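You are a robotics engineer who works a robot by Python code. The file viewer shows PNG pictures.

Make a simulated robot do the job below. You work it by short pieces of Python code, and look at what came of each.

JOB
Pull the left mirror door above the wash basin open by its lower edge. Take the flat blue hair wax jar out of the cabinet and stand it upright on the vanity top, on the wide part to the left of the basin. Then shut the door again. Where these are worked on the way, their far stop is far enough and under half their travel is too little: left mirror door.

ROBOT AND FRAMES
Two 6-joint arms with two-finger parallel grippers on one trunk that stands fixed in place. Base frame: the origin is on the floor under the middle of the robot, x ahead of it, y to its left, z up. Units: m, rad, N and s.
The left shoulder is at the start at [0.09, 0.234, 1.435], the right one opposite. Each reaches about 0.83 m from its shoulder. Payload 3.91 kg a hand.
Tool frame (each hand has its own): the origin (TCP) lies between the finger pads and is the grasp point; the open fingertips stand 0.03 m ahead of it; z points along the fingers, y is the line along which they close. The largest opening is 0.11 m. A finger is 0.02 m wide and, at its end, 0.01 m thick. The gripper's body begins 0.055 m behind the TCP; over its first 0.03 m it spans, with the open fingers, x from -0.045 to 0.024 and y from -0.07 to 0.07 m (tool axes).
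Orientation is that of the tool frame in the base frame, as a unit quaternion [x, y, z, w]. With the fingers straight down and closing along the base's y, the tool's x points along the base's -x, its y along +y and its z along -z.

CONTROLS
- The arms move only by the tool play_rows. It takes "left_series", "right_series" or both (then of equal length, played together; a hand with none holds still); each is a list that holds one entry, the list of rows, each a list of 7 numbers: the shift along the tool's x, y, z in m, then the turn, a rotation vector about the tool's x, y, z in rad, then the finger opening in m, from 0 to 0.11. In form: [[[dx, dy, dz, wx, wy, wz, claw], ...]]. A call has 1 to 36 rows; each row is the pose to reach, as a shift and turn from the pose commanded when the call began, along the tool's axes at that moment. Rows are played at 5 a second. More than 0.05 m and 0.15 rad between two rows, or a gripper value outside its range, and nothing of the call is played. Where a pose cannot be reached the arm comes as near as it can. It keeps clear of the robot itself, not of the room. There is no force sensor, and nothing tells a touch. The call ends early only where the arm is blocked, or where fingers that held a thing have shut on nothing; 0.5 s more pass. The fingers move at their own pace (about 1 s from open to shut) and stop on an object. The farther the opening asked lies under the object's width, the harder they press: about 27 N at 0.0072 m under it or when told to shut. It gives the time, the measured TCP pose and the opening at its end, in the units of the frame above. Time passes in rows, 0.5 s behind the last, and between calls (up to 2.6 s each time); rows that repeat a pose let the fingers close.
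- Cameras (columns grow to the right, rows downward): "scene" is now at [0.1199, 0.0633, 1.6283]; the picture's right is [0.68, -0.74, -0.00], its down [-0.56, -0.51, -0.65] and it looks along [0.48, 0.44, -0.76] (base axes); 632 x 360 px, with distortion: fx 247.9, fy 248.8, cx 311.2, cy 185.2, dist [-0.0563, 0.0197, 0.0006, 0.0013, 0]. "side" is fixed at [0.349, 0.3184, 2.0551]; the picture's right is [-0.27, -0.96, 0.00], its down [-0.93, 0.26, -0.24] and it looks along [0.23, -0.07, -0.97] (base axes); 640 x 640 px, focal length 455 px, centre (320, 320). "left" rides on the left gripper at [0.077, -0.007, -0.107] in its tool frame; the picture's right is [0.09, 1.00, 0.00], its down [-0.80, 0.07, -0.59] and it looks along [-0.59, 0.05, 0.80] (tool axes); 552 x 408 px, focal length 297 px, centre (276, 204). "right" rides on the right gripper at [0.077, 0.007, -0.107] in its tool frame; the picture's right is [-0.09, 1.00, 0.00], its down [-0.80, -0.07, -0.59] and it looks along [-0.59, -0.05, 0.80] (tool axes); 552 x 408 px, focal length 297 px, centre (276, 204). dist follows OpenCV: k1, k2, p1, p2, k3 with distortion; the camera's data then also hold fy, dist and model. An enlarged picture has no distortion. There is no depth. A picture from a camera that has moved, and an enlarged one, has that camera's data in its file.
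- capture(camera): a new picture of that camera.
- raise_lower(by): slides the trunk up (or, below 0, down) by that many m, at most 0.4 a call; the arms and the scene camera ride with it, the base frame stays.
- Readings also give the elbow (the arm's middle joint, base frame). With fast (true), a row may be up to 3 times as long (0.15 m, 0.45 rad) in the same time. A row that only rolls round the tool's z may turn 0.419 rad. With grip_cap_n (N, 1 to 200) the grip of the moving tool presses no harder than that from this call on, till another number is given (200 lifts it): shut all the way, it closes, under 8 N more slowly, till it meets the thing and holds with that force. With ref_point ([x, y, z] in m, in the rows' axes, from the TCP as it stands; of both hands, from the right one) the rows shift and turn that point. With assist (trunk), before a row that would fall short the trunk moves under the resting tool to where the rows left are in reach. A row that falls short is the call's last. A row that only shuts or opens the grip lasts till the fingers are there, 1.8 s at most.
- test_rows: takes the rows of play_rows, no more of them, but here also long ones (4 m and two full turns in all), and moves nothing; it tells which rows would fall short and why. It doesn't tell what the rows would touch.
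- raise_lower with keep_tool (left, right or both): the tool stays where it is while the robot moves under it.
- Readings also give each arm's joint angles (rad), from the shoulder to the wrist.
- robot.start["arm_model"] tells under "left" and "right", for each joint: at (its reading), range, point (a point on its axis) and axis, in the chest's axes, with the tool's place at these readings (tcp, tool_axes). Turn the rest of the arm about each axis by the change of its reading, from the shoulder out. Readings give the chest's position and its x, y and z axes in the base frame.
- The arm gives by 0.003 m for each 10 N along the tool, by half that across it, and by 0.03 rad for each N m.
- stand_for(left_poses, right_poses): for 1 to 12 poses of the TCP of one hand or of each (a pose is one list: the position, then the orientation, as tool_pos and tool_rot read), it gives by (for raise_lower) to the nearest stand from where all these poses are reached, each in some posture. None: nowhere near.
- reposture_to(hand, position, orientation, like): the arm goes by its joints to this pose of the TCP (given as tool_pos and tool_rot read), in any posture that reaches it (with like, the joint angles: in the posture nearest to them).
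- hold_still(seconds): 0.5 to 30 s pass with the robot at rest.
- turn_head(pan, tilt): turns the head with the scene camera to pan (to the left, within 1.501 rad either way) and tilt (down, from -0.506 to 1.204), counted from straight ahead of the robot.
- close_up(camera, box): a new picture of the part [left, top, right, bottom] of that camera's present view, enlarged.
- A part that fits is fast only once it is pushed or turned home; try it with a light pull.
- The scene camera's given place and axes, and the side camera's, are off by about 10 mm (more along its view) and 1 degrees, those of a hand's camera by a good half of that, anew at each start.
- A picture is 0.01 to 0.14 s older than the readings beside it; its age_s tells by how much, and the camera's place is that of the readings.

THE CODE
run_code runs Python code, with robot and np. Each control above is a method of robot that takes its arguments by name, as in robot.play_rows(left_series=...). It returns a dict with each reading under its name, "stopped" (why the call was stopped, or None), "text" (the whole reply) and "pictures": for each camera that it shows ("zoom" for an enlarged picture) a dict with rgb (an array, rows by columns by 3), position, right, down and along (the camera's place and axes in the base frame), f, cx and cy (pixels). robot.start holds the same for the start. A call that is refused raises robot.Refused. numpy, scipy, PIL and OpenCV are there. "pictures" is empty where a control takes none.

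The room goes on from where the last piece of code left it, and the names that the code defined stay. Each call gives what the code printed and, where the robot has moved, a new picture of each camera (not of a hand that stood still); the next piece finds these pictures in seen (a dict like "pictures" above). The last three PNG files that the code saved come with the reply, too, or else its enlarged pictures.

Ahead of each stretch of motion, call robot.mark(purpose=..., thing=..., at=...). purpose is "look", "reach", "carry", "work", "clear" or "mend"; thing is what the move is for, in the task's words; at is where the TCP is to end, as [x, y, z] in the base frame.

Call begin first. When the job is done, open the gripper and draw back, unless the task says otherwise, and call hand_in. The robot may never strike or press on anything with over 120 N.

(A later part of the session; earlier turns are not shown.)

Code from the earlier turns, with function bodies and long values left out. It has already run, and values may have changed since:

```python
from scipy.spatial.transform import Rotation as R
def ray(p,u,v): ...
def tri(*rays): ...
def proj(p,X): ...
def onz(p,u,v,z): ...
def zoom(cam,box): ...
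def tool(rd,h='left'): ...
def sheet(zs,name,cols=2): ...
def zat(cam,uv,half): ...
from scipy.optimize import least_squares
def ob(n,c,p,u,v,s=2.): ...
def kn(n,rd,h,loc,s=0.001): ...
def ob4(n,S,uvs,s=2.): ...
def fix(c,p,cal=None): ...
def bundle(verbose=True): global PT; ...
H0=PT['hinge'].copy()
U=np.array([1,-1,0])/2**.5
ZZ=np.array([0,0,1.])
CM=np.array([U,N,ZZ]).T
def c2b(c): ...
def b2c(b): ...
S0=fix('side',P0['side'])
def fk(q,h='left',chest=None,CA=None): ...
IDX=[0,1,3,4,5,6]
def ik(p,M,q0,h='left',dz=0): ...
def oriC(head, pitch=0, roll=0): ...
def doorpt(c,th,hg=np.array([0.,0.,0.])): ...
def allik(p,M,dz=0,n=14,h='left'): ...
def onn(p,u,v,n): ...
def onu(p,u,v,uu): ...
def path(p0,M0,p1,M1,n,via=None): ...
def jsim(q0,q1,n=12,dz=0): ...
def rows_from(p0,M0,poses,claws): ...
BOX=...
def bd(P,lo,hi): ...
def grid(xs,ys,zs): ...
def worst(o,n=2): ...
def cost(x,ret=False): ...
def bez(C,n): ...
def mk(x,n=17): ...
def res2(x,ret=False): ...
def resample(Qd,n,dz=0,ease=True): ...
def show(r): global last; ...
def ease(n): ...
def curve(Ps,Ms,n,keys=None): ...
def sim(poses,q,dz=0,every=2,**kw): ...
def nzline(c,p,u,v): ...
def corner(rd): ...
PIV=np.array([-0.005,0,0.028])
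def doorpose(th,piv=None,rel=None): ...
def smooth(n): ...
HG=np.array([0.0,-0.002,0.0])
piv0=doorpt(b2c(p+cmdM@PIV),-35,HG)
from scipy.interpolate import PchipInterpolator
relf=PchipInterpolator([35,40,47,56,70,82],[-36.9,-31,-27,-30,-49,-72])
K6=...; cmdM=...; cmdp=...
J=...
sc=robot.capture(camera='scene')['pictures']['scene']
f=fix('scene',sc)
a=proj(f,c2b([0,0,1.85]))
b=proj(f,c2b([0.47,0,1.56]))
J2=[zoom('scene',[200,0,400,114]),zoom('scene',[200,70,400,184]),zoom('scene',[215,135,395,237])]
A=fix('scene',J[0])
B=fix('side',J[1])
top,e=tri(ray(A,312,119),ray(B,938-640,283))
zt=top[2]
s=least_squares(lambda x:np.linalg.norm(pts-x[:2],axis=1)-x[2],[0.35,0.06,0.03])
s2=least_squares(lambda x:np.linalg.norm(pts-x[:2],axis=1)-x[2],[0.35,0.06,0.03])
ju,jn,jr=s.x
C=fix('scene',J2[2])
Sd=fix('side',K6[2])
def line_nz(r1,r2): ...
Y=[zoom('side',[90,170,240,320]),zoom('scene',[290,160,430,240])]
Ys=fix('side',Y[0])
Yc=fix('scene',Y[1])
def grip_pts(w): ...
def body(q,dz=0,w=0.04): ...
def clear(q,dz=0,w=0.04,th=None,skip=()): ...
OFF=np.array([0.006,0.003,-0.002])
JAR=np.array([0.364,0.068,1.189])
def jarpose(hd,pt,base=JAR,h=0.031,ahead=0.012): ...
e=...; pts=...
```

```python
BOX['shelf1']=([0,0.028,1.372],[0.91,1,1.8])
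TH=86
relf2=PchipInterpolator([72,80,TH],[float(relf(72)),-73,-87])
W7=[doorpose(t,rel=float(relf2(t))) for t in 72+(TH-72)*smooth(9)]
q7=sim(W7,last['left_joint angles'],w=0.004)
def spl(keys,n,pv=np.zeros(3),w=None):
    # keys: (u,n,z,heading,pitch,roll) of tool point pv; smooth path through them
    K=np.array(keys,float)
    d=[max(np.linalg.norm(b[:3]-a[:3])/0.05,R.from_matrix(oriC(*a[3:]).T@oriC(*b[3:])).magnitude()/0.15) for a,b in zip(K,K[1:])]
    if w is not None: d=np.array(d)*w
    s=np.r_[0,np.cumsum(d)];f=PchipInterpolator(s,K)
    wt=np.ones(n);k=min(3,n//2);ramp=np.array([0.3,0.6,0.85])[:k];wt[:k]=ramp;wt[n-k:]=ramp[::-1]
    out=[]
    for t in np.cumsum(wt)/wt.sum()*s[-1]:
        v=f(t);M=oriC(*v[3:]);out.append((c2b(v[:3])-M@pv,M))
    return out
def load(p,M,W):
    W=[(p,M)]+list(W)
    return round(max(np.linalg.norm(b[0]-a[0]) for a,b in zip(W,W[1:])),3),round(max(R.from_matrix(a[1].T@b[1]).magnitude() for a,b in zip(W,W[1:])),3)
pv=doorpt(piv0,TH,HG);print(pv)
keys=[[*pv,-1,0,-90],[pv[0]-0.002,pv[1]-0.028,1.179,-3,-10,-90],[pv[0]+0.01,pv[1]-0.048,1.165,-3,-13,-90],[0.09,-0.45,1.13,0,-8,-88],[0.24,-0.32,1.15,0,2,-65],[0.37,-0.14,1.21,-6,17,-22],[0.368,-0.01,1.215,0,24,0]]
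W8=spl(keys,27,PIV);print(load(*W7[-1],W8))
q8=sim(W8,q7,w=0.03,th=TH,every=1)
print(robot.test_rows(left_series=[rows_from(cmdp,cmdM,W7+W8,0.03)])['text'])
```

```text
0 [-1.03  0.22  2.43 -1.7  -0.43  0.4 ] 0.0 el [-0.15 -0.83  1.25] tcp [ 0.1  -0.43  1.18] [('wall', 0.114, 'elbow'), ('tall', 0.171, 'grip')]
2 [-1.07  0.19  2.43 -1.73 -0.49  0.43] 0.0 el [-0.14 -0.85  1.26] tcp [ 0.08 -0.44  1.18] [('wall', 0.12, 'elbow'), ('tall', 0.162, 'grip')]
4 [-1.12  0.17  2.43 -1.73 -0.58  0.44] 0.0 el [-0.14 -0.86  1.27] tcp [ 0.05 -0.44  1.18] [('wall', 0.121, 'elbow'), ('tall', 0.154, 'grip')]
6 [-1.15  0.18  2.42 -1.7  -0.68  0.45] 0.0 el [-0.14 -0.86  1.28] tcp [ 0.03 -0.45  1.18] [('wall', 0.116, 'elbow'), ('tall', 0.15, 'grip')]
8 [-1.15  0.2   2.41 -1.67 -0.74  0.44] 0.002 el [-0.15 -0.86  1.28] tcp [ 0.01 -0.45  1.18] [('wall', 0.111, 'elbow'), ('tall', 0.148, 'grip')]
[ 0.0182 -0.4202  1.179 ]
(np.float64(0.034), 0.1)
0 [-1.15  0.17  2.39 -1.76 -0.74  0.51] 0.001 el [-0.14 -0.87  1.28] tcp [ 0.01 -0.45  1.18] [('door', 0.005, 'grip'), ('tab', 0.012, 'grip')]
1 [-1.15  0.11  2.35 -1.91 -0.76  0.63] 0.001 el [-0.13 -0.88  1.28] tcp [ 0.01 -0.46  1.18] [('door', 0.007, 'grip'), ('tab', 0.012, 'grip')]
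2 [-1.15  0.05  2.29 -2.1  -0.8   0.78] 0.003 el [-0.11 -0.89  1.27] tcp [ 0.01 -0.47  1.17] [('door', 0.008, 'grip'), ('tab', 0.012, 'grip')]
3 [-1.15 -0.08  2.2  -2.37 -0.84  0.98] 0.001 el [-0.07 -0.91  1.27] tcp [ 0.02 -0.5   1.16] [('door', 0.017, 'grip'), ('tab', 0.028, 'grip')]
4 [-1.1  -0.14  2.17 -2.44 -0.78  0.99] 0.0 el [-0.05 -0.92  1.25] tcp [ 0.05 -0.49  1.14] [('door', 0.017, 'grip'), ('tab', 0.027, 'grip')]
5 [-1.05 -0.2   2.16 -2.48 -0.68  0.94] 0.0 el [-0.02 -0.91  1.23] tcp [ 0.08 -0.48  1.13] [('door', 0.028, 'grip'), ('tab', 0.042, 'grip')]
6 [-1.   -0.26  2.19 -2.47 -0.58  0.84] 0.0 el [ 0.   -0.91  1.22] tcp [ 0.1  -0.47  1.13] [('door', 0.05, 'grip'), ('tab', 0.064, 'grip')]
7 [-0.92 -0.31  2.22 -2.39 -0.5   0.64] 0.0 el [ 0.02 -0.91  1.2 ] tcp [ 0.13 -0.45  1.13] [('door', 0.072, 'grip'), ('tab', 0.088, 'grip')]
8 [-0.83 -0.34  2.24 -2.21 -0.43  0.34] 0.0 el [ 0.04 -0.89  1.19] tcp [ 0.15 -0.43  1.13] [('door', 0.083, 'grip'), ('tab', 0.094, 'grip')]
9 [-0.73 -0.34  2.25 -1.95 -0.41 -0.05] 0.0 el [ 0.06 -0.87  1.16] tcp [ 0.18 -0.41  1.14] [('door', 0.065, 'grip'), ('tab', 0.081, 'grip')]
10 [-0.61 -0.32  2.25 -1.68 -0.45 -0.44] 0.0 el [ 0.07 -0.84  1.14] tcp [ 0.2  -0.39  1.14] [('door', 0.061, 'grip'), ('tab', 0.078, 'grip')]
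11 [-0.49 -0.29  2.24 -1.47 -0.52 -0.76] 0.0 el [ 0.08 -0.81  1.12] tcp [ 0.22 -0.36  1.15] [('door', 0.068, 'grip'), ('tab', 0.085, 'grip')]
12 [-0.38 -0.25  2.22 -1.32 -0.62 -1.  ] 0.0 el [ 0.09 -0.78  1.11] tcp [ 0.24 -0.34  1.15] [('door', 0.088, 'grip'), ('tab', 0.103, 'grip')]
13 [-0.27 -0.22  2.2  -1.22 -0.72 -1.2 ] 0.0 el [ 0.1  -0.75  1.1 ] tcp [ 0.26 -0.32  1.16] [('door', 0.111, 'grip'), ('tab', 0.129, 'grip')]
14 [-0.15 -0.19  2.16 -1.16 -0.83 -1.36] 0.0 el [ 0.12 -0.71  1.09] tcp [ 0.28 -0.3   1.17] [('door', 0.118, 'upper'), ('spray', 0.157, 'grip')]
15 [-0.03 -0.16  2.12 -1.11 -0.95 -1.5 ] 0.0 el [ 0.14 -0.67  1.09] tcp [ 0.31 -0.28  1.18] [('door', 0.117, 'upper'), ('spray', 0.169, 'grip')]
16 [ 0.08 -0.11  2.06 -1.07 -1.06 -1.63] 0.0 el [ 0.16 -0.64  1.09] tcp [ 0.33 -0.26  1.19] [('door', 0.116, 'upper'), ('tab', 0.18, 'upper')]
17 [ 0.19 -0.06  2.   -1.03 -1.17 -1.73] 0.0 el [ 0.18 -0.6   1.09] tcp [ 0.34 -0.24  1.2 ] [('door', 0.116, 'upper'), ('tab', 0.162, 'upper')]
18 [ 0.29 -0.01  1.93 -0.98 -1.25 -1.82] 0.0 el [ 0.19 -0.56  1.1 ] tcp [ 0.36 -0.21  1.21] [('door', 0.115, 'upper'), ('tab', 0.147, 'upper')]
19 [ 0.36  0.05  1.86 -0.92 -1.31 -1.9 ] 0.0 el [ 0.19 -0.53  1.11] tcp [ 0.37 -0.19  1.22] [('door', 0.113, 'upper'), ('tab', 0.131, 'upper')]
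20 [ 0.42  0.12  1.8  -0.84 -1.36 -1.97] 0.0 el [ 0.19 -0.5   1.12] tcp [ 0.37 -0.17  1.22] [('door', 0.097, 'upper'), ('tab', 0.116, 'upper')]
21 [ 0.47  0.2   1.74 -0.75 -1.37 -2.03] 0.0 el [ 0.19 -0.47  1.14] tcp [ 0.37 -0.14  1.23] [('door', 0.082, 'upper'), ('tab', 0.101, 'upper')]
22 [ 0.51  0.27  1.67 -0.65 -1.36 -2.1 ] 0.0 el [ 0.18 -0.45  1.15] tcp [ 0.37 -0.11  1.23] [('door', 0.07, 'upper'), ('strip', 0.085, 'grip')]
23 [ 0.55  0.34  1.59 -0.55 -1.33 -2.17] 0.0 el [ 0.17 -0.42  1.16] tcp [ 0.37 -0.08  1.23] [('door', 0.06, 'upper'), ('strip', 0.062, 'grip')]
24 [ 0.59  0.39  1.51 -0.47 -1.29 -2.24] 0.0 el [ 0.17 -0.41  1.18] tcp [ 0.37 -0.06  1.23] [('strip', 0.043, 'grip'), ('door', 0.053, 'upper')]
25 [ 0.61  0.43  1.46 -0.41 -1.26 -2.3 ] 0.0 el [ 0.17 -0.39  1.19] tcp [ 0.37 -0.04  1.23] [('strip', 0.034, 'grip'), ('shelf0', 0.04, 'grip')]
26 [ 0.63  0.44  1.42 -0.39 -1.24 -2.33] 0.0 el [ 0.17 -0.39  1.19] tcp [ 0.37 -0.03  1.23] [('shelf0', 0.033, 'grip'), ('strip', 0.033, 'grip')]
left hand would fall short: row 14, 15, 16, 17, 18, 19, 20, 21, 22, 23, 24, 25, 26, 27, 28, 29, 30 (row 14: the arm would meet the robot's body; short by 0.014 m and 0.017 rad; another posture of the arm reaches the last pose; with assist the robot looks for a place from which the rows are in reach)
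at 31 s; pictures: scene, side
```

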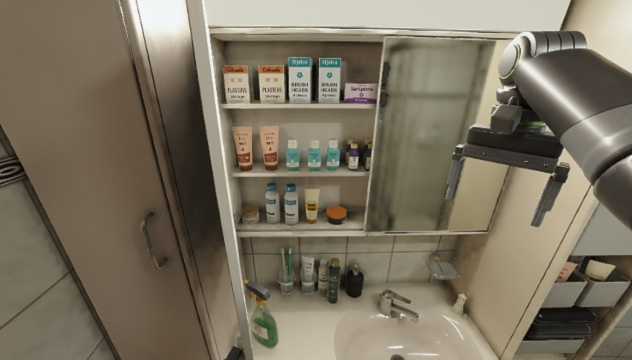

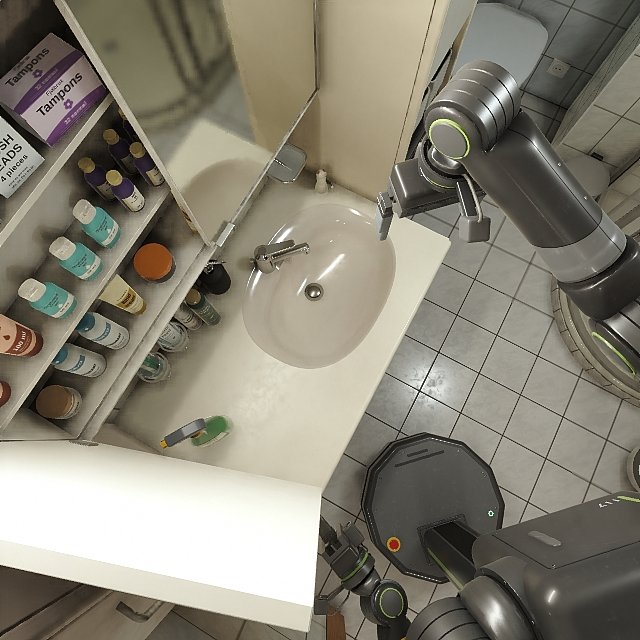

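```python
TH=85
relf2=PchipInterpolator([72,80,TH],[float(relf(72)),-73,-86])
W7=[doorpose(t,rel=float(relf2(t))) for t in 72+(TH-72)*smooth(9)]
q7=sim(W7,last['left_joint angles'],w=0.004,every=8)
pv=doorpt(piv0,TH,HG);print(pv)
def exitkeys(pv): return [[*pv,-1,0,-90],[pv[0]-0.001,pv[1]-0.026,1.179,-2,-9,-90],[pv[0]+0.010,pv[1]-0.044,1.163,3,-11,-90],[0.08,-0.452,1.12,17,-3,-88],[0.2,-0.36,1.12,26,3,-75]]
keys=exitkeys(pv)+[[0.325,-0.2,1.18,6,14,-42],[0.367,-0.07,1.215,-2,22,-9],[0.369,-0.005,1.213,0,24,0]]
W8=spl(keys,27,PIV);print(load(*W7[-1],W8))
q8=sim(W8,q7,w=0.03,th=TH,every=1)
print(robot.test_rows(left_series=[rows_from(cmdp,cmdM,W7+W8,0.03)])['text'])
```

```text
0 [-1.03  0.23  2.43 -1.7  -0.43  0.41] 0.0 el [-0.15 -0.83  1.25] tcp [ 0.1  -0.43  1.18] [('wall', 0.113, 'elbow'), ('tall', 0.171, 'grip')]
8 [-1.14  0.17  2.42 -1.68 -0.71  0.42] 0.0 el [-0.14 -0.87  1.28] tcp [ 0.02 -0.45  1.18] [('wall', 0.119, 'elbow'), ('tall', 0.15, 'grip')]
[ 0.0255 -0.4198  1.179 ]
(np.float64(0.037), 0.112)
0 [-1.14  0.13  2.39 -1.78 -0.71  0.51] 0.0 el [-0.13 -0.87  1.27] tcp [ 0.02 -0.45  1.18] [('door', 0.006, 'grip'), ('tab', 0.012, 'grip')]
1 [-1.15  0.07  2.34 -1.97 -0.73  0.65] 0.0 el [-0.11 -0.89  1.27] tcp [ 0.02 -0.46  1.18] [('door', 0.007, 'grip'), ('tab', 0.013, 'grip')]
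2 [-1.15  0.02  2.29 -2.16 -0.77  0.81] 0.003 el [-0.1  -0.9   1.27] tcp [ 0.02 -0.48  1.17] [('door', 0.007, 'grip'), ('tab', 0.013, 'grip')]
3 [-1.15 -0.    2.19 -2.39 -0.79  1.05] 0.005 el [-0.09 -0.9   1.27] tcp [ 0.03 -0.49  1.15] [('door', 0.012, 'grip'), ('tab', 0.019, 'grip')]
4 [-1.15  0.03  2.16 -2.47 -0.74  1.13] 0.0 el [-0.1  -0.9   1.27] tcp [ 0.04 -0.49  1.14] [('door', 0.015, 'grip'), ('tab', 0.023, 'grip')]
5 [-1.13  0.07  2.15 -2.5  -0.65  1.16] 0.0 el [-0.11 -0.88  1.27] tcp [ 0.06 -0.48  1.12] [('door', 0.028, 'grip'), ('tab', 0.033, 'grip')]
6 [-1.11  0.08  2.18 -2.5  -0.55  1.13] 0.0 el [-0.11 -0.88  1.26] tcp [ 0.07 -0.47  1.12] [('door', 0.033, 'grip'), ('tab', 0.046, 'grip')]
7 [-1.06  0.09  2.21 -2.44 -0.45  1.02] 0.0 el [-0.11 -0.87  1.24] tcp [ 0.1  -0.46  1.12] [('door', 0.041, 'grip'), ('tab', 0.057, 'grip')]
8 [-0.97  0.11  2.24 -2.28 -0.35  0.79] 0.0 el [-0.11 -0.84  1.22] tcp [ 0.12 -0.44  1.12] [('door', 0.045, 'grip'), ('tab', 0.062, 'grip')]
9 [-0.87  0.13  2.25 -1.94 -0.27  0.39] 0.0 el [-0.1  -0.82  1.2 ] tcp [ 0.15 -0.41  1.12] [('tab', 0.028, 'grip'), ('door', 0.03, 'grip')]
10 [-0.76  0.15  2.26 -1.45 -0.25 -0.17] 0.0 el [-0.09 -0.79  1.17] tcp [ 0.18 -0.39  1.12] [('door', 0.012, 'grip'), ('tab', 0.014, 'grip')]
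11 [-0.66  0.15  2.26 -1.03 -0.3  -0.67] 0.0 el [-0.08 -0.76  1.15] tcp [ 0.2  -0.37  1.12] [('door', -0.0, 'grip'), ('tab', 0.016, 'grip')]
12 [-0.55  0.13  2.26 -0.78 -0.42 -1.03] 0.0 el [-0.05 -0.74  1.13] tcp [ 0.22 -0.35  1.13] [('door', 0.024, 'grip'), ('tab', 0.036, 'grip')]
13 [-0.42  0.1   2.26 -0.69 -0.58 -1.27] 0.0 el [-0.02 -0.71  1.11] tcp [ 0.25 -0.32  1.14] [('door', 0.048, 'grip'), ('tab', 0.063, 'grip')]
14 [-0.28  0.08  2.25 -0.67 -0.74 -1.43] 0.0 el [ 0.02 -0.68  1.09] tcp [ 0.27 -0.3   1.16] [('door', 0.081, 'grip'), ('tab', 0.1, 'grip')]
15 [-0.14  0.07  2.21 -0.69 -0.89 -1.55] 0.0 el [ 0.06 -0.65  1.08] tcp [ 0.29 -0.27  1.17] [('door', 0.102, 'fore'), ('tab', 0.119, 'fore')]
16 [-0.01  0.08  2.16 -0.71 -1.03 -1.64] 0.0 el [ 0.09 -0.61  1.08] tcp [ 0.31 -0.25  1.18] [('door', 0.103, 'fore'), ('tab', 0.121, 'fore')]
17 [ 0.1   0.12  2.09 -0.71 -1.13 -1.72] 0.0 el [ 0.11 -0.58  1.09] tcp [ 0.32 -0.23  1.19] [('door', 0.099, 'fore'), ('tab', 0.115, 'elbow')]
18 [ 0.19  0.15  2.03 -0.69 -1.21 -1.8 ] 0.0 el [ 0.12 -0.54  1.1 ] tcp [ 0.33 -0.2   1.2 ] [('door', 0.081, 'elbow'), ('tab', 0.095, 'elbow')]
19 [ 0.27  0.19  1.96 -0.67 -1.27 -1.89] 0.0 el [ 0.14 -0.52  1.11] tcp [ 0.34 -0.18  1.21] [('door', 0.067, 'elbow'), ('tab', 0.083, 'elbow')]
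20 [ 0.35  0.22  1.88 -0.65 -1.33 -1.97] 0.0 el [ 0.15 -0.49  1.12] tcp [ 0.35 -0.16  1.22] [('door', 0.059, 'upper'), ('tab', 0.076, 'elbow')]
21 [ 0.43  0.26  1.8  -0.61 -1.36 -2.06] 0.0 el [ 0.16 -0.47  1.13] tcp [ 0.36 -0.14  1.22] [('door', 0.053, 'upper'), ('tab', 0.071, 'upper')]
22 [ 0.49  0.3   1.72 -0.57 -1.36 -2.13] 0.0 el [ 0.17 -0.44  1.15] tcp [ 0.36 -0.11  1.23] [('door', 0.05, 'upper'), ('tab', 0.068, 'upper')]
23 [ 0.54  0.35  1.62 -0.51 -1.34 -2.2 ] 0.0 el [ 0.17 -0.42  1.16] tcp [ 0.37 -0.09  1.23] [('door', 0.048, 'upper'), ('strip', 0.065, 'grip')]
24 [ 0.59  0.4   1.52 -0.45 -1.29 -2.25] 0.0 el [ 0.17 -0.41  1.18] tcp [ 0.37 -0.06  1.23] [('strip', 0.043, 'grip'), ('door', 0.044, 'upper')]
25 [ 0.62  0.43  1.44 -0.41 -1.25 -2.3 ] 0.0 el [ 0.17 -0.39  1.19] tcp [ 0.37 -0.04  1.23] [('strip', 0.032, 'grip'), ('shelf0', 0.036, 'grip')]
26 [ 0.63  0.45  1.4  -0.39 -1.22 -2.32] 0.0 el [ 0.17 -0.39  1.2 ] tcp [ 0.37 -0.03  1.23] [('shelf0', 0.027, 'grip'), ('strip', 0.031, 'grip')]
every row is in reach
at 31 s; pictures: scene, side
```

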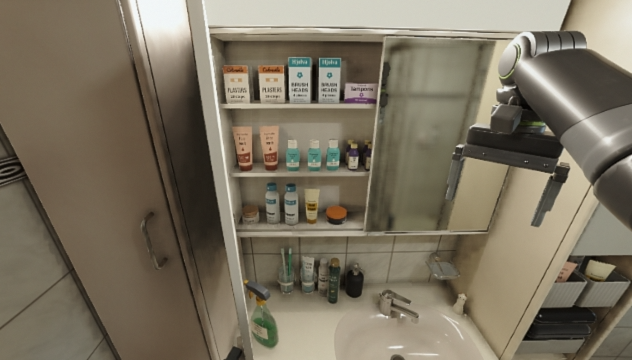

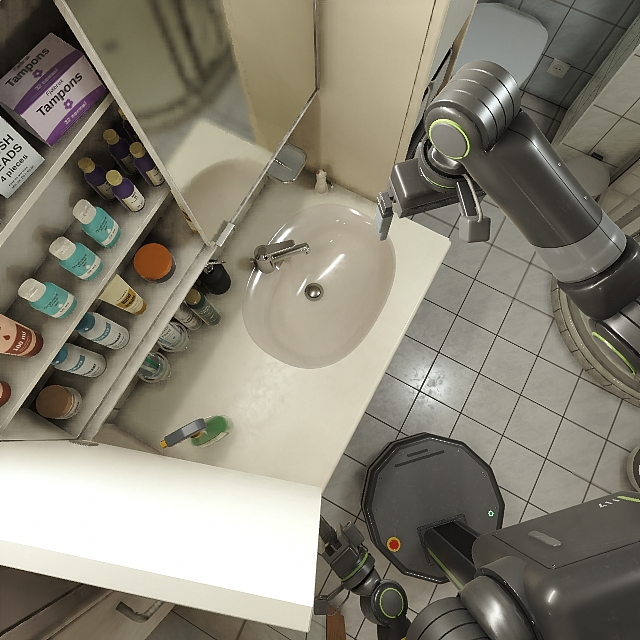

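```python
robot.mark(purpose='work',thing='left mirror door',at=[float(x) for x in W7[-1][0]])
show(robot.play_rows(left_series=[rows_from(cmdp,cmdM,W7,0.0)]));cmdp,cmdM=W7[-1];print(b2c(cmdp))
sc=robot.capture(camera='scene')['pictures']['scene']
tp=c2b(doorpt([0.415,-0.01,1.18],TH,HG))
K7=[zat('left',(280,190),90),zat('scene',proj(fix('scene',sc),tp),50),zat('side',proj(S0,tp),40),zoom('side',[40,380,300,640])]
sheet(K7,'a.png')
```

```text
stopped None tcp [ 0.0221 -0.451   1.1794] z [-0.011  1.    -0.002] y [0.008 0.002 1.   ] w 0.0039 q [-1.143, 0.152, 0.0, 2.419, -1.695, -0.695, 0.421] el [-0.136 -0.867  1.274] chest [0.0038, 0.0032, 1.433] t 33.6
[ 0.021  -0.4479  1.179 ]
at 34 s; pictures: scene, left, side, a.png
```

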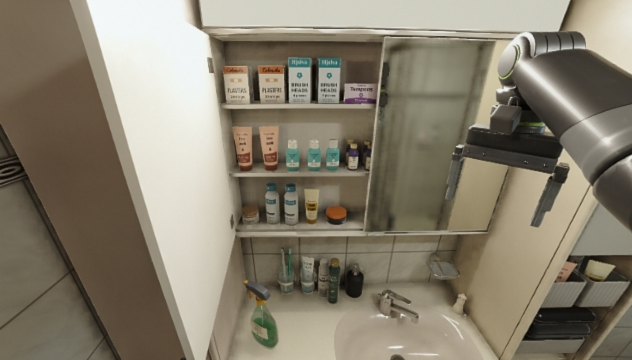

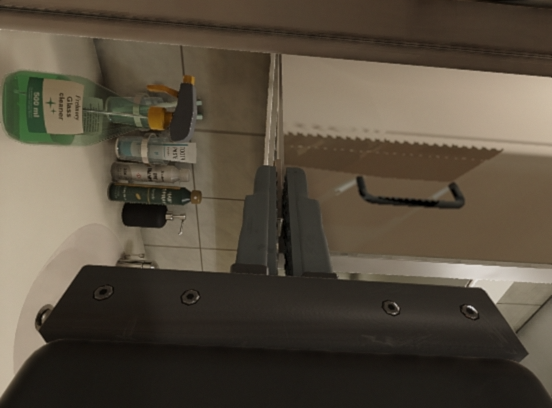

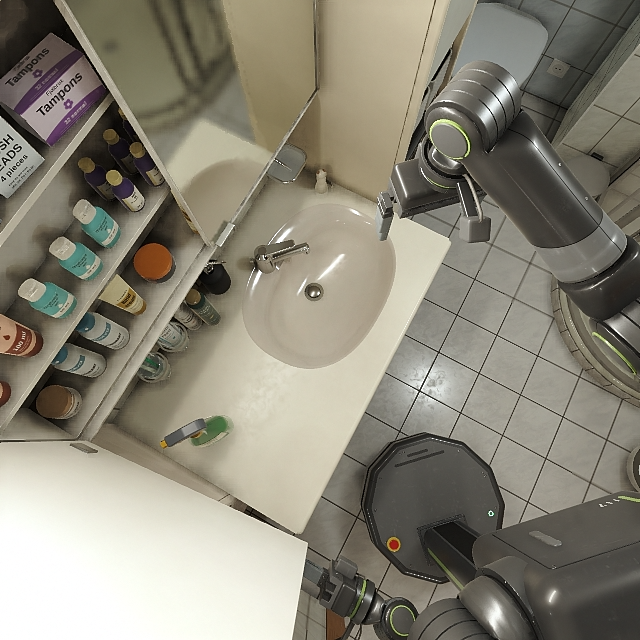

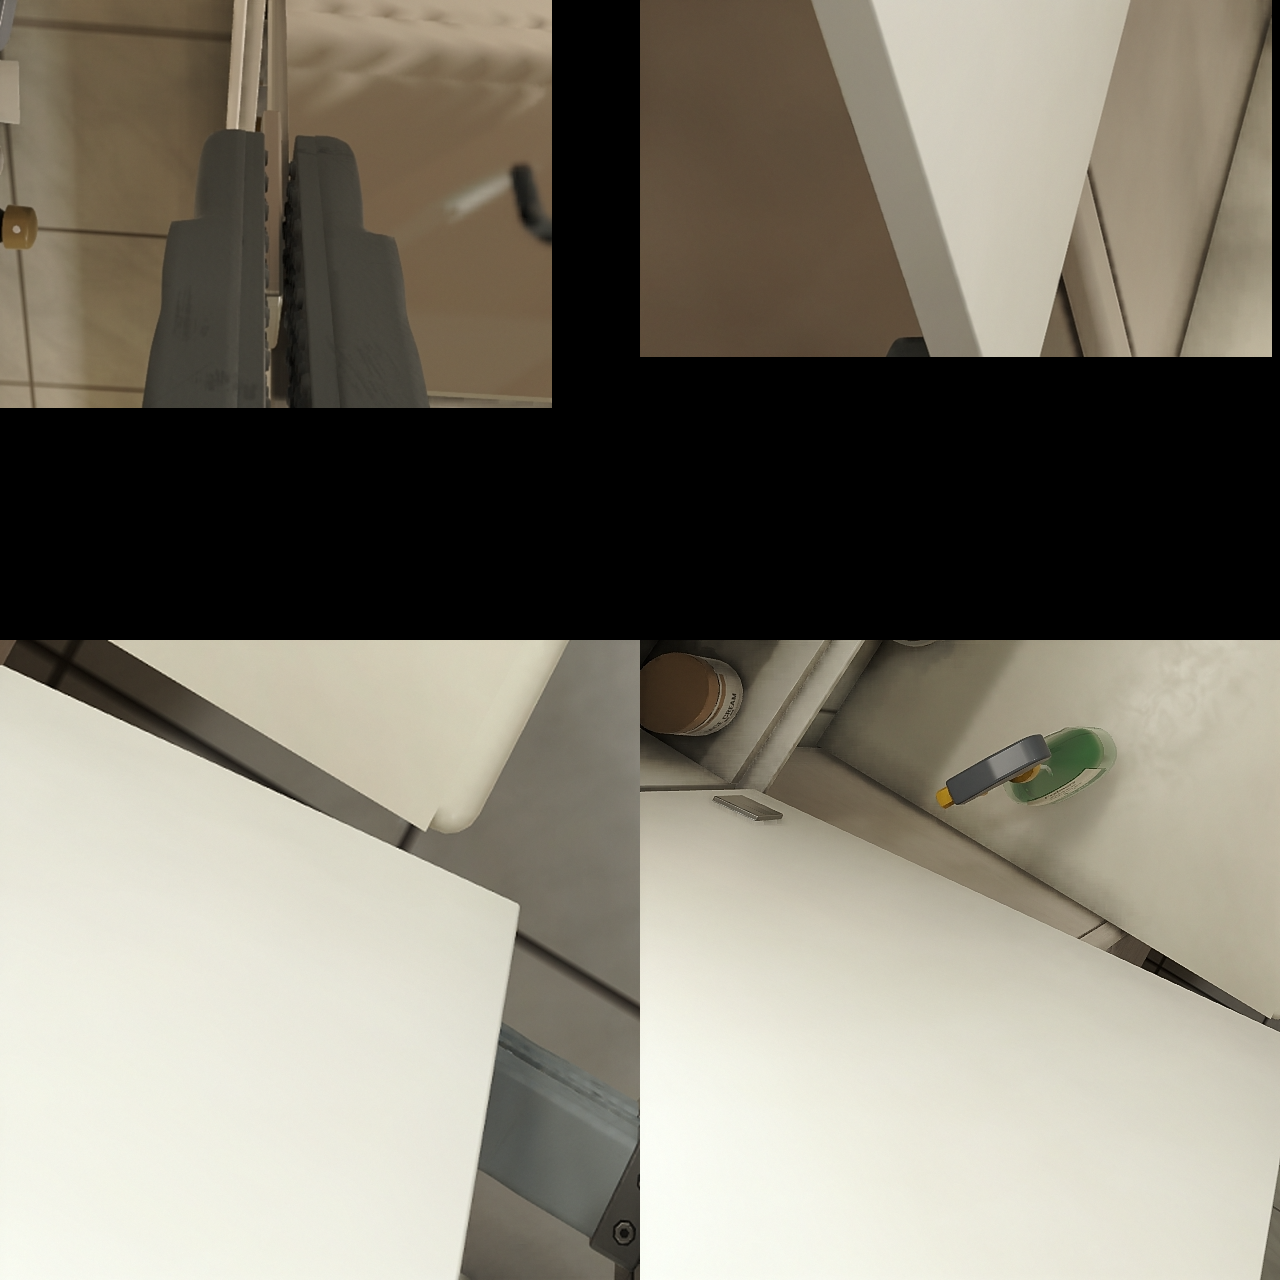

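```python
def door_angle(z,u,v):
    c=b2c(onz(fix('side',z),u,v,1.181));d=c-HG
    return c,np.degrees(np.arctan2(-d[1],d[0])+np.arctan2(0.0155,0.45))
c,thm=door_angle(K7[2],520,265);print(c,thm,'finger corner in door frame',doorpt(corner(last),-thm,HG))
def exitkeys(pv): return [[*pv,-1,0,-90],[pv[0]-0.002,pv[1]-0.025,1.178,-4,-9,-90],[pv[0]+0.005,pv[1]-0.043,1.158,-1,-11,-90],[0.08,-0.455,1.11,13,-3,-90],[0.21,-0.36,1.10,22,3,-85]]
keys=exitkeys(pv)+[[0.335,-0.2,1.17,4,14,-45],[0.369,-0.07,1.212,-3,22,-9],[0.369,-0.002,1.211,-1,24,0]]
W8=spl(keys,28,PIV);print(load(cmdp,cmdM,W8))
cl8=np.interp(range(28),[0,13,22],[0.034,0.034,0.09])
q=np.array(last['left_joint angles'])
for i,((p_,M_),w) in enumerate(zip(W8,cl8)):
    q,e,pts=ik(p_-OFF,M_,q);print(i,q[IDX].round(2),round(e,3),worst(clear(q,0,w,thm)))
rw=rows_from(cmdp,cmdM,[(cmdp,cmdM)]+W8,np.r_[0.034,cl8])
print(robot.test_rows(left_series=[rw])['text'])
```

```text
[ 0.0588 -0.45    1.181 ] 84.49315351994416 finger corner in door frame [ 0.42   -0.0105  1.1793]
(np.float64(0.038), 0.123)
0 [-1.14  0.12  2.4  -1.77 -0.72  0.48] 0.0 [('door', 0.01, 'grip'), ('tab', 0.014, 'grip')]
1 [-1.13  0.06  2.35 -1.94 -0.74  0.61] 0.0 [('door', 0.012, 'grip'), ('tab', 0.014, 'grip')]
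2 [-1.15 -0.01  2.3  -2.14 -0.77  0.78] 0.0 [('door', 0.013, 'grip'), ('tab', 0.015, 'grip')]
3 [-1.14 -0.04  2.18 -2.37 -0.8   1.01] 0.0 [('door', 0.015, 'grip'), ('tab', 0.025, 'grip')]
4 [-1.13 -0.02  2.14 -2.44 -0.74  1.09] 0.0 [('door', 0.023, 'grip'), ('tab', 0.028, 'grip')]
5 [-1.11 -0.    2.13 -2.49 -0.64  1.14] 0.0 [('door', 0.036, 'grip'), ('tab', 0.04, 'grip')]
6 [-1.08 -0.01  2.15 -2.52 -0.55  1.14] 0.0 [('door', 0.044, 'grip'), ('tab', 0.054, 'grip')]
7 [-1.02 -0.01  2.17 -2.49 -0.45  1.07] 0.0 [('door', 0.054, 'grip'), ('tab', 0.067, 'grip')]
8 [-0.93 -0.    2.18 -2.35 -0.35  0.88] 0.0 [('door', 0.049, 'grip'), ('tab', 0.067, 'grip')]
9 [-0.82  0.01  2.19 -2.05 -0.27  0.54] 0.0 [('door', 0.058, 'grip'), ('tab', 0.06, 'grip')]
10 [-0.72  0.03  2.19 -1.62 -0.25  0.06] 0.0 [('door', 0.05, 'grip'), ('tab', 0.051, 'grip')]
11 [-0.63  0.03  2.18 -1.23 -0.29 -0.38] 0.0 [('door', 0.039, 'grip'), ('tab', 0.047, 'grip')]
12 [-0.53  0.02  2.19 -0.97 -0.38 -0.74] 0.0 [('door', 0.04, 'grip'), ('tab', 0.053, 'grip')]
13 [-0.41 -0.    2.19 -0.85 -0.51 -1.  ] 0.0 [('door', 0.064, 'grip'), ('tab', 0.077, 'grip')]
14 [-0.3  -0.01  2.18 -0.81 -0.65 -1.19] 0.0 [('door', 0.081, 'grip'), ('tab', 0.096, 'grip')]
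15 [-0.17 -0.02  2.16 -0.81 -0.8  -1.34] 0.0 [('door', 0.11, 'grip'), ('tab', 0.126, 'grip')]
16 [-0.05 -0.    2.12 -0.81 -0.93 -1.47] 0.0 [('door', 0.116, 'upper'), ('tab', 0.141, 'fore')]
17 [ 0.05  0.03  2.07 -0.81 -1.05 -1.58] 0.0 [('door', 0.115, 'upper'), ('tab', 0.137, 'fore')]
18 [ 0.14  0.08  2.02 -0.78 -1.14 -1.67] 0.0 [('door', 0.107, 'elbow'), ('tab', 0.121, 'elbow')]
19 [ 0.23  0.12  1.97 -0.75 -1.21 -1.76] 0.0 [('door', 0.088, 'elbow'), ('tab', 0.103, 'elbow')]
20 [ 0.3   0.16  1.91 -0.72 -1.28 -1.86] 0.0 [('door', 0.074, 'elbow'), ('tab', 0.09, 'elbow')]
21 [ 0.38  0.2   1.84 -0.69 -1.32 -1.95] 0.0 [('door', 0.064, 'upper'), ('tab', 0.082, 'upper')]
22 [ 0.44  0.24  1.77 -0.65 -1.36 -2.04] 0.0 [('door', 0.057, 'upper'), ('tab', 0.075, 'upper')]
23 [ 0.5   0.29  1.69 -0.6  -1.36 -2.12] 0.0 [('door', 0.052, 'upper'), ('tab', 0.07, 'upper')]
24 [ 0.55  0.34  1.6  -0.54 -1.34 -2.18] 0.0 [('door', 0.048, 'upper'), ('rdoor', 0.056, 'grip')]
25 [ 0.59  0.39  1.5  -0.47 -1.29 -2.24] 0.0 [('rdoor', 0.037, 'grip'), ('strip', 0.041, 'grip')]
26 [ 0.63  0.42  1.42 -0.43 -1.24 -2.28] 0.0 [('strip', 0.029, 'grip'), ('rdoor', 0.03, 'grip')]
27 [ 0.64  0.44  1.37 -0.41 -1.22 -2.3 ] 0.0 [('shelf0', 0.023, 'grip'), ('rdoor', 0.026, 'grip')]
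every row is in reach
at 34 s; pictures: scene, side
```

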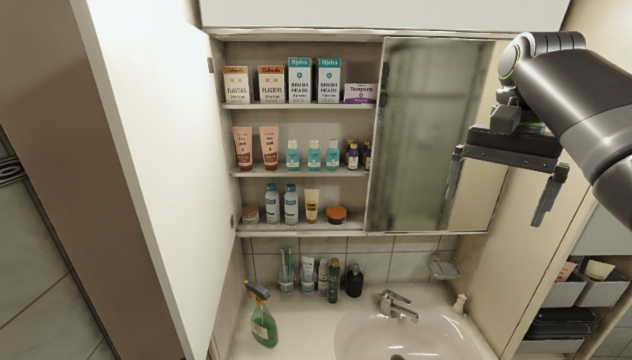

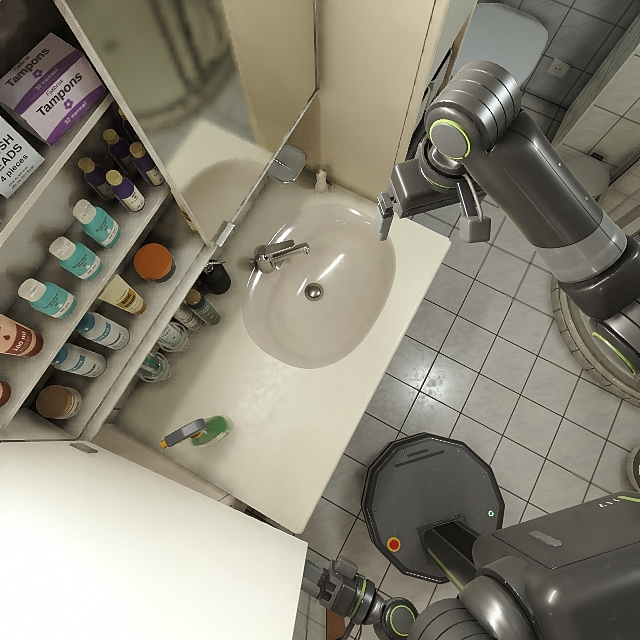

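```python
robot.mark(purpose='clear',thing='left mirror door',at=[float(x) for x in cmdp])
show(robot.play_rows(left_series=[[[0,0,0,0,0,0,0.034]]]))
rdRel=last;relp,relM=cmdp.copy(),cmdM.copy()
za=zat('side',proj(S0,tp),40);RelPic=zat('left',(280,190),90)
def edge(z):
    g=z['rgb'].astype(float).mean(2);col=g[:,100:260].mean(1)
    return [int(np.where(g[:,x]<150)[0].max()) for x in (100,200,450)]
print(edge(K7[2]),edge(za))
if np.abs(np.array(edge(K7[2]))-edge(za)).max()<20:
    robot.mark(purpose='reach',thing='hair wax jar',at=[float(x) for x in jarpose(0,24)[0]])
    show(robot.play_rows(left_series=[rows_from(cmdp,cmdM,W8,cl8)]));cmdp,cmdM=W8[-1];print(b2c(cmdp))
    K8=[zoom('left',[126,20,426,242]),zoom('scene',[270,160,410,240]),zoom('side',[90,190,260,360]),zat('side',proj(S0,tp),40)]
    print(edge(K8[3]))
    sheet(K8,'a.png')
```

```text
stopped None tcp [ 0.022  -0.4518  1.1801] z [-0.021  1.    -0.002] y [0.004 0.002 1.   ] w 0.034 q [-1.14, 0.143, 0.0, 2.424, -1.682, -0.696, 0.408] el [-0.135 -0.872  1.274] chest [0.0028, 0.0023, 1.4322] t 35.2
[70, 116, 231] [72, 118, 234]
stopped None tcp [ 0.3694 -0.0279  1.2275] z [-0.017  0.913 -0.407] y [ 1.     0.018 -0.   ] w 0.0897 q [0.644, 0.438, 0.0, 1.386, -0.41, -1.223, -2.304] el [ 0.172 -0.386  1.197] chest [0.0075, 0.0025, 1.4323] t 41.7
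[ 0.3694 -0.0255  1.227 ]
[72, 118, 234]
at 42 s; pictures: scene, left, side, a.png
```

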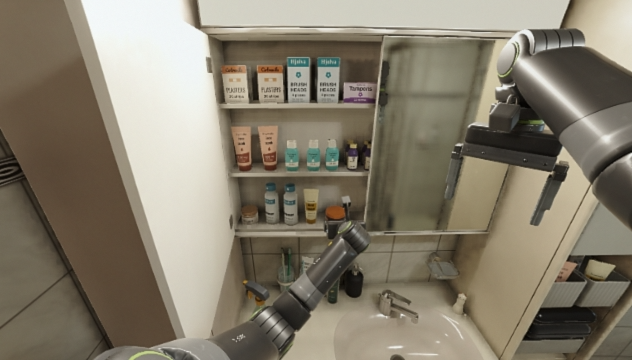

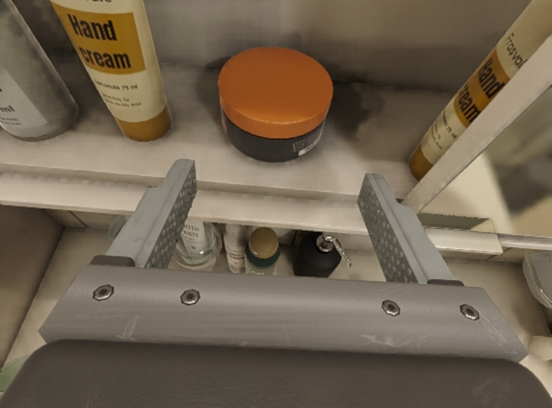

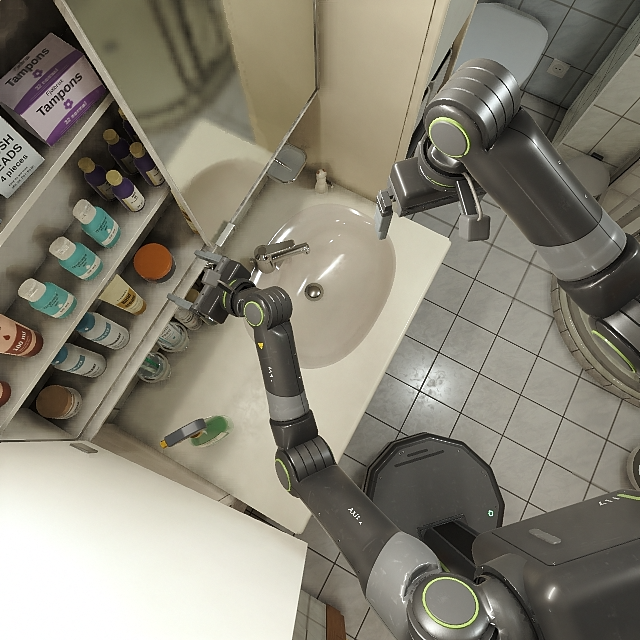

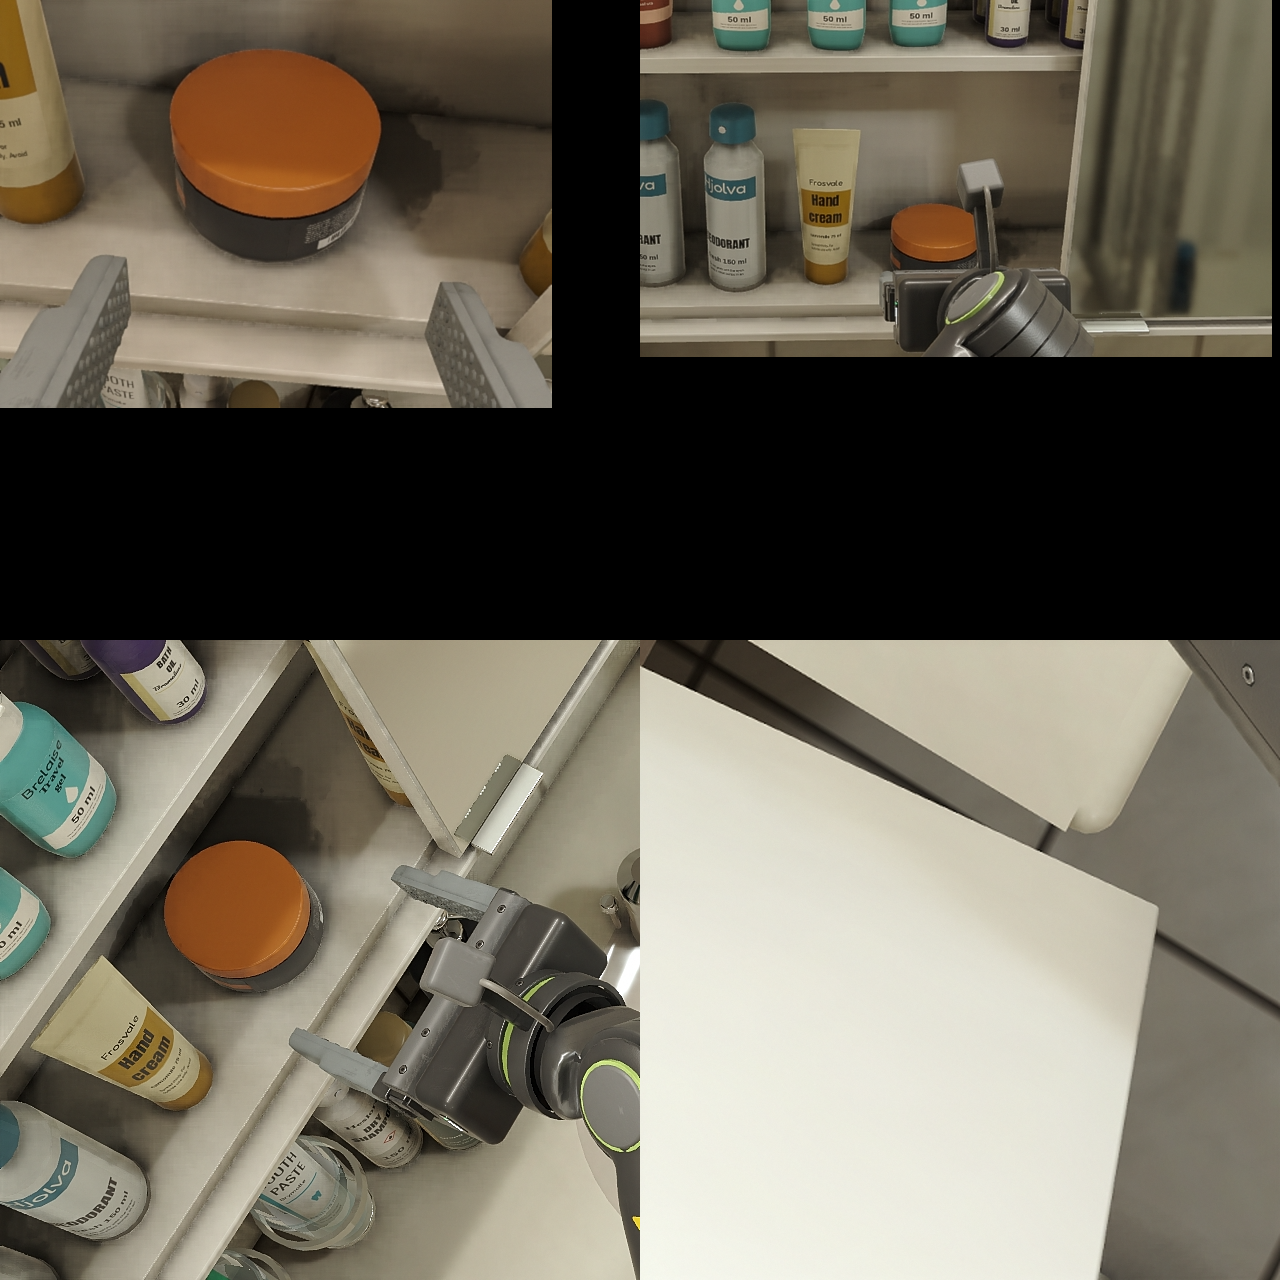

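```python
Lk=fix('left',K8[0]);Sk=fix('side',K8[2]);Ck=fix('scene',K8[1])
uv=((170,112),(381,128),(272,49),(283,188),(205,66),(350,76),(200,163),(355,167))
for zt in (1.224,1.226,1.228,1.230):
    pts=np.array([b2c(onz(Lk,u,v,zt))[:2] for u,v in uv])
    s=least_squares(lambda x:np.linalg.norm(pts-x[:2],axis=1)-x[2],[0.35,0.06,0.03]);print(zt,s.x,np.abs(s.fun).max())
print('shelf edge',line_nz(ray(Ys,398,450),ray(Lk,280,308)),'jar foot',onn(Lk,275,259,0.0345))
p,M=tool(last)
def intool(r_,axis,val):
    o=M.T@(r_[0]-p);d=M.T@r_[1];return o+d*(val-o[axis])/d[axis]
print('rail',intool(ray(Sk,386,440),0,0.024),intool(ray(Sk,503,248),0,0.024),'housing',intool(ray(Ck,256,330),2,-0.1),intool(ray(Ck,431,290),2,-0.1),intool(ray(Ck,241,285),2,-0.06))
print('tips',intool(ray(Sk,298,388),0,0.01),intool(ray(Sk,392,233),0,0.01))
```

```text
1.224 [0.3643 0.0709 0.0362] 0.0010114023553759455
1.226 [0.3643 0.0683 0.0357] 0.0009954787270382015
1.228 [0.3643 0.0657 0.0351] 0.000979555105642252
1.23 [0.3643 0.0632 0.0345] 0.0009636314920113201
shelf edge [0.0188 1.1794] jar foot [0.3685 0.0345 1.1884]
rail [ 0.024  -0.0527 -0.0579] [ 0.024   0.0577 -0.0573] housing [-0.0082 -0.0567 -0.1   ] [ 0.015   0.0567 -0.1   ] [ 0.0145 -0.0622 -0.06  ]
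tips [ 0.01   -0.0446  0.0294] [0.01   0.0505 0.032 ]
at 42 s; pictures: none, as the robot has not moved
```

```python
JAR=np.array([0.3642,0.068,1.188])
pJ,MJ=jarpose(-1,24,JAR,h=0.031,ahead=0.011)
W9=curve([cmdp,(cmdp+pJ)/2-0.002*U+0.001*ZZ,pJ],[cmdM,MJ],7)
show(robot.play_rows(left_series=[rows_from(cmdp,cmdM,W9+[W9[-1]],[0.09]*7+[0.0])]));cmdp,cmdM=W9[-1];print(b2c(cmdp))
rdJ=last
K9=[zoom('left',[126,90,426,312]),zoom('scene',[270,160,410,240]),zoom('side',[90,190,260,360]),zat('side',proj(S0,tp),40)]
print(edge(K9[3]));sheet(K9[:3],'a.png')
```

```text
stopped None tcp [0.3661 0.0554 1.2204] z [-0.017  0.91  -0.414] y [ 1.     0.019 -0.   ] w 0.071 q [0.813, 0.511, 0.0, 0.962, -0.372, -0.963, -2.264] el [ 0.192 -0.349  1.247] chest [0.0068, 0.0027, 1.4323] t 45.4
[0.3644 0.057  1.219 ]
[72, 118, 234]
at 45 s; pictures: scene, left, side, a.png
```

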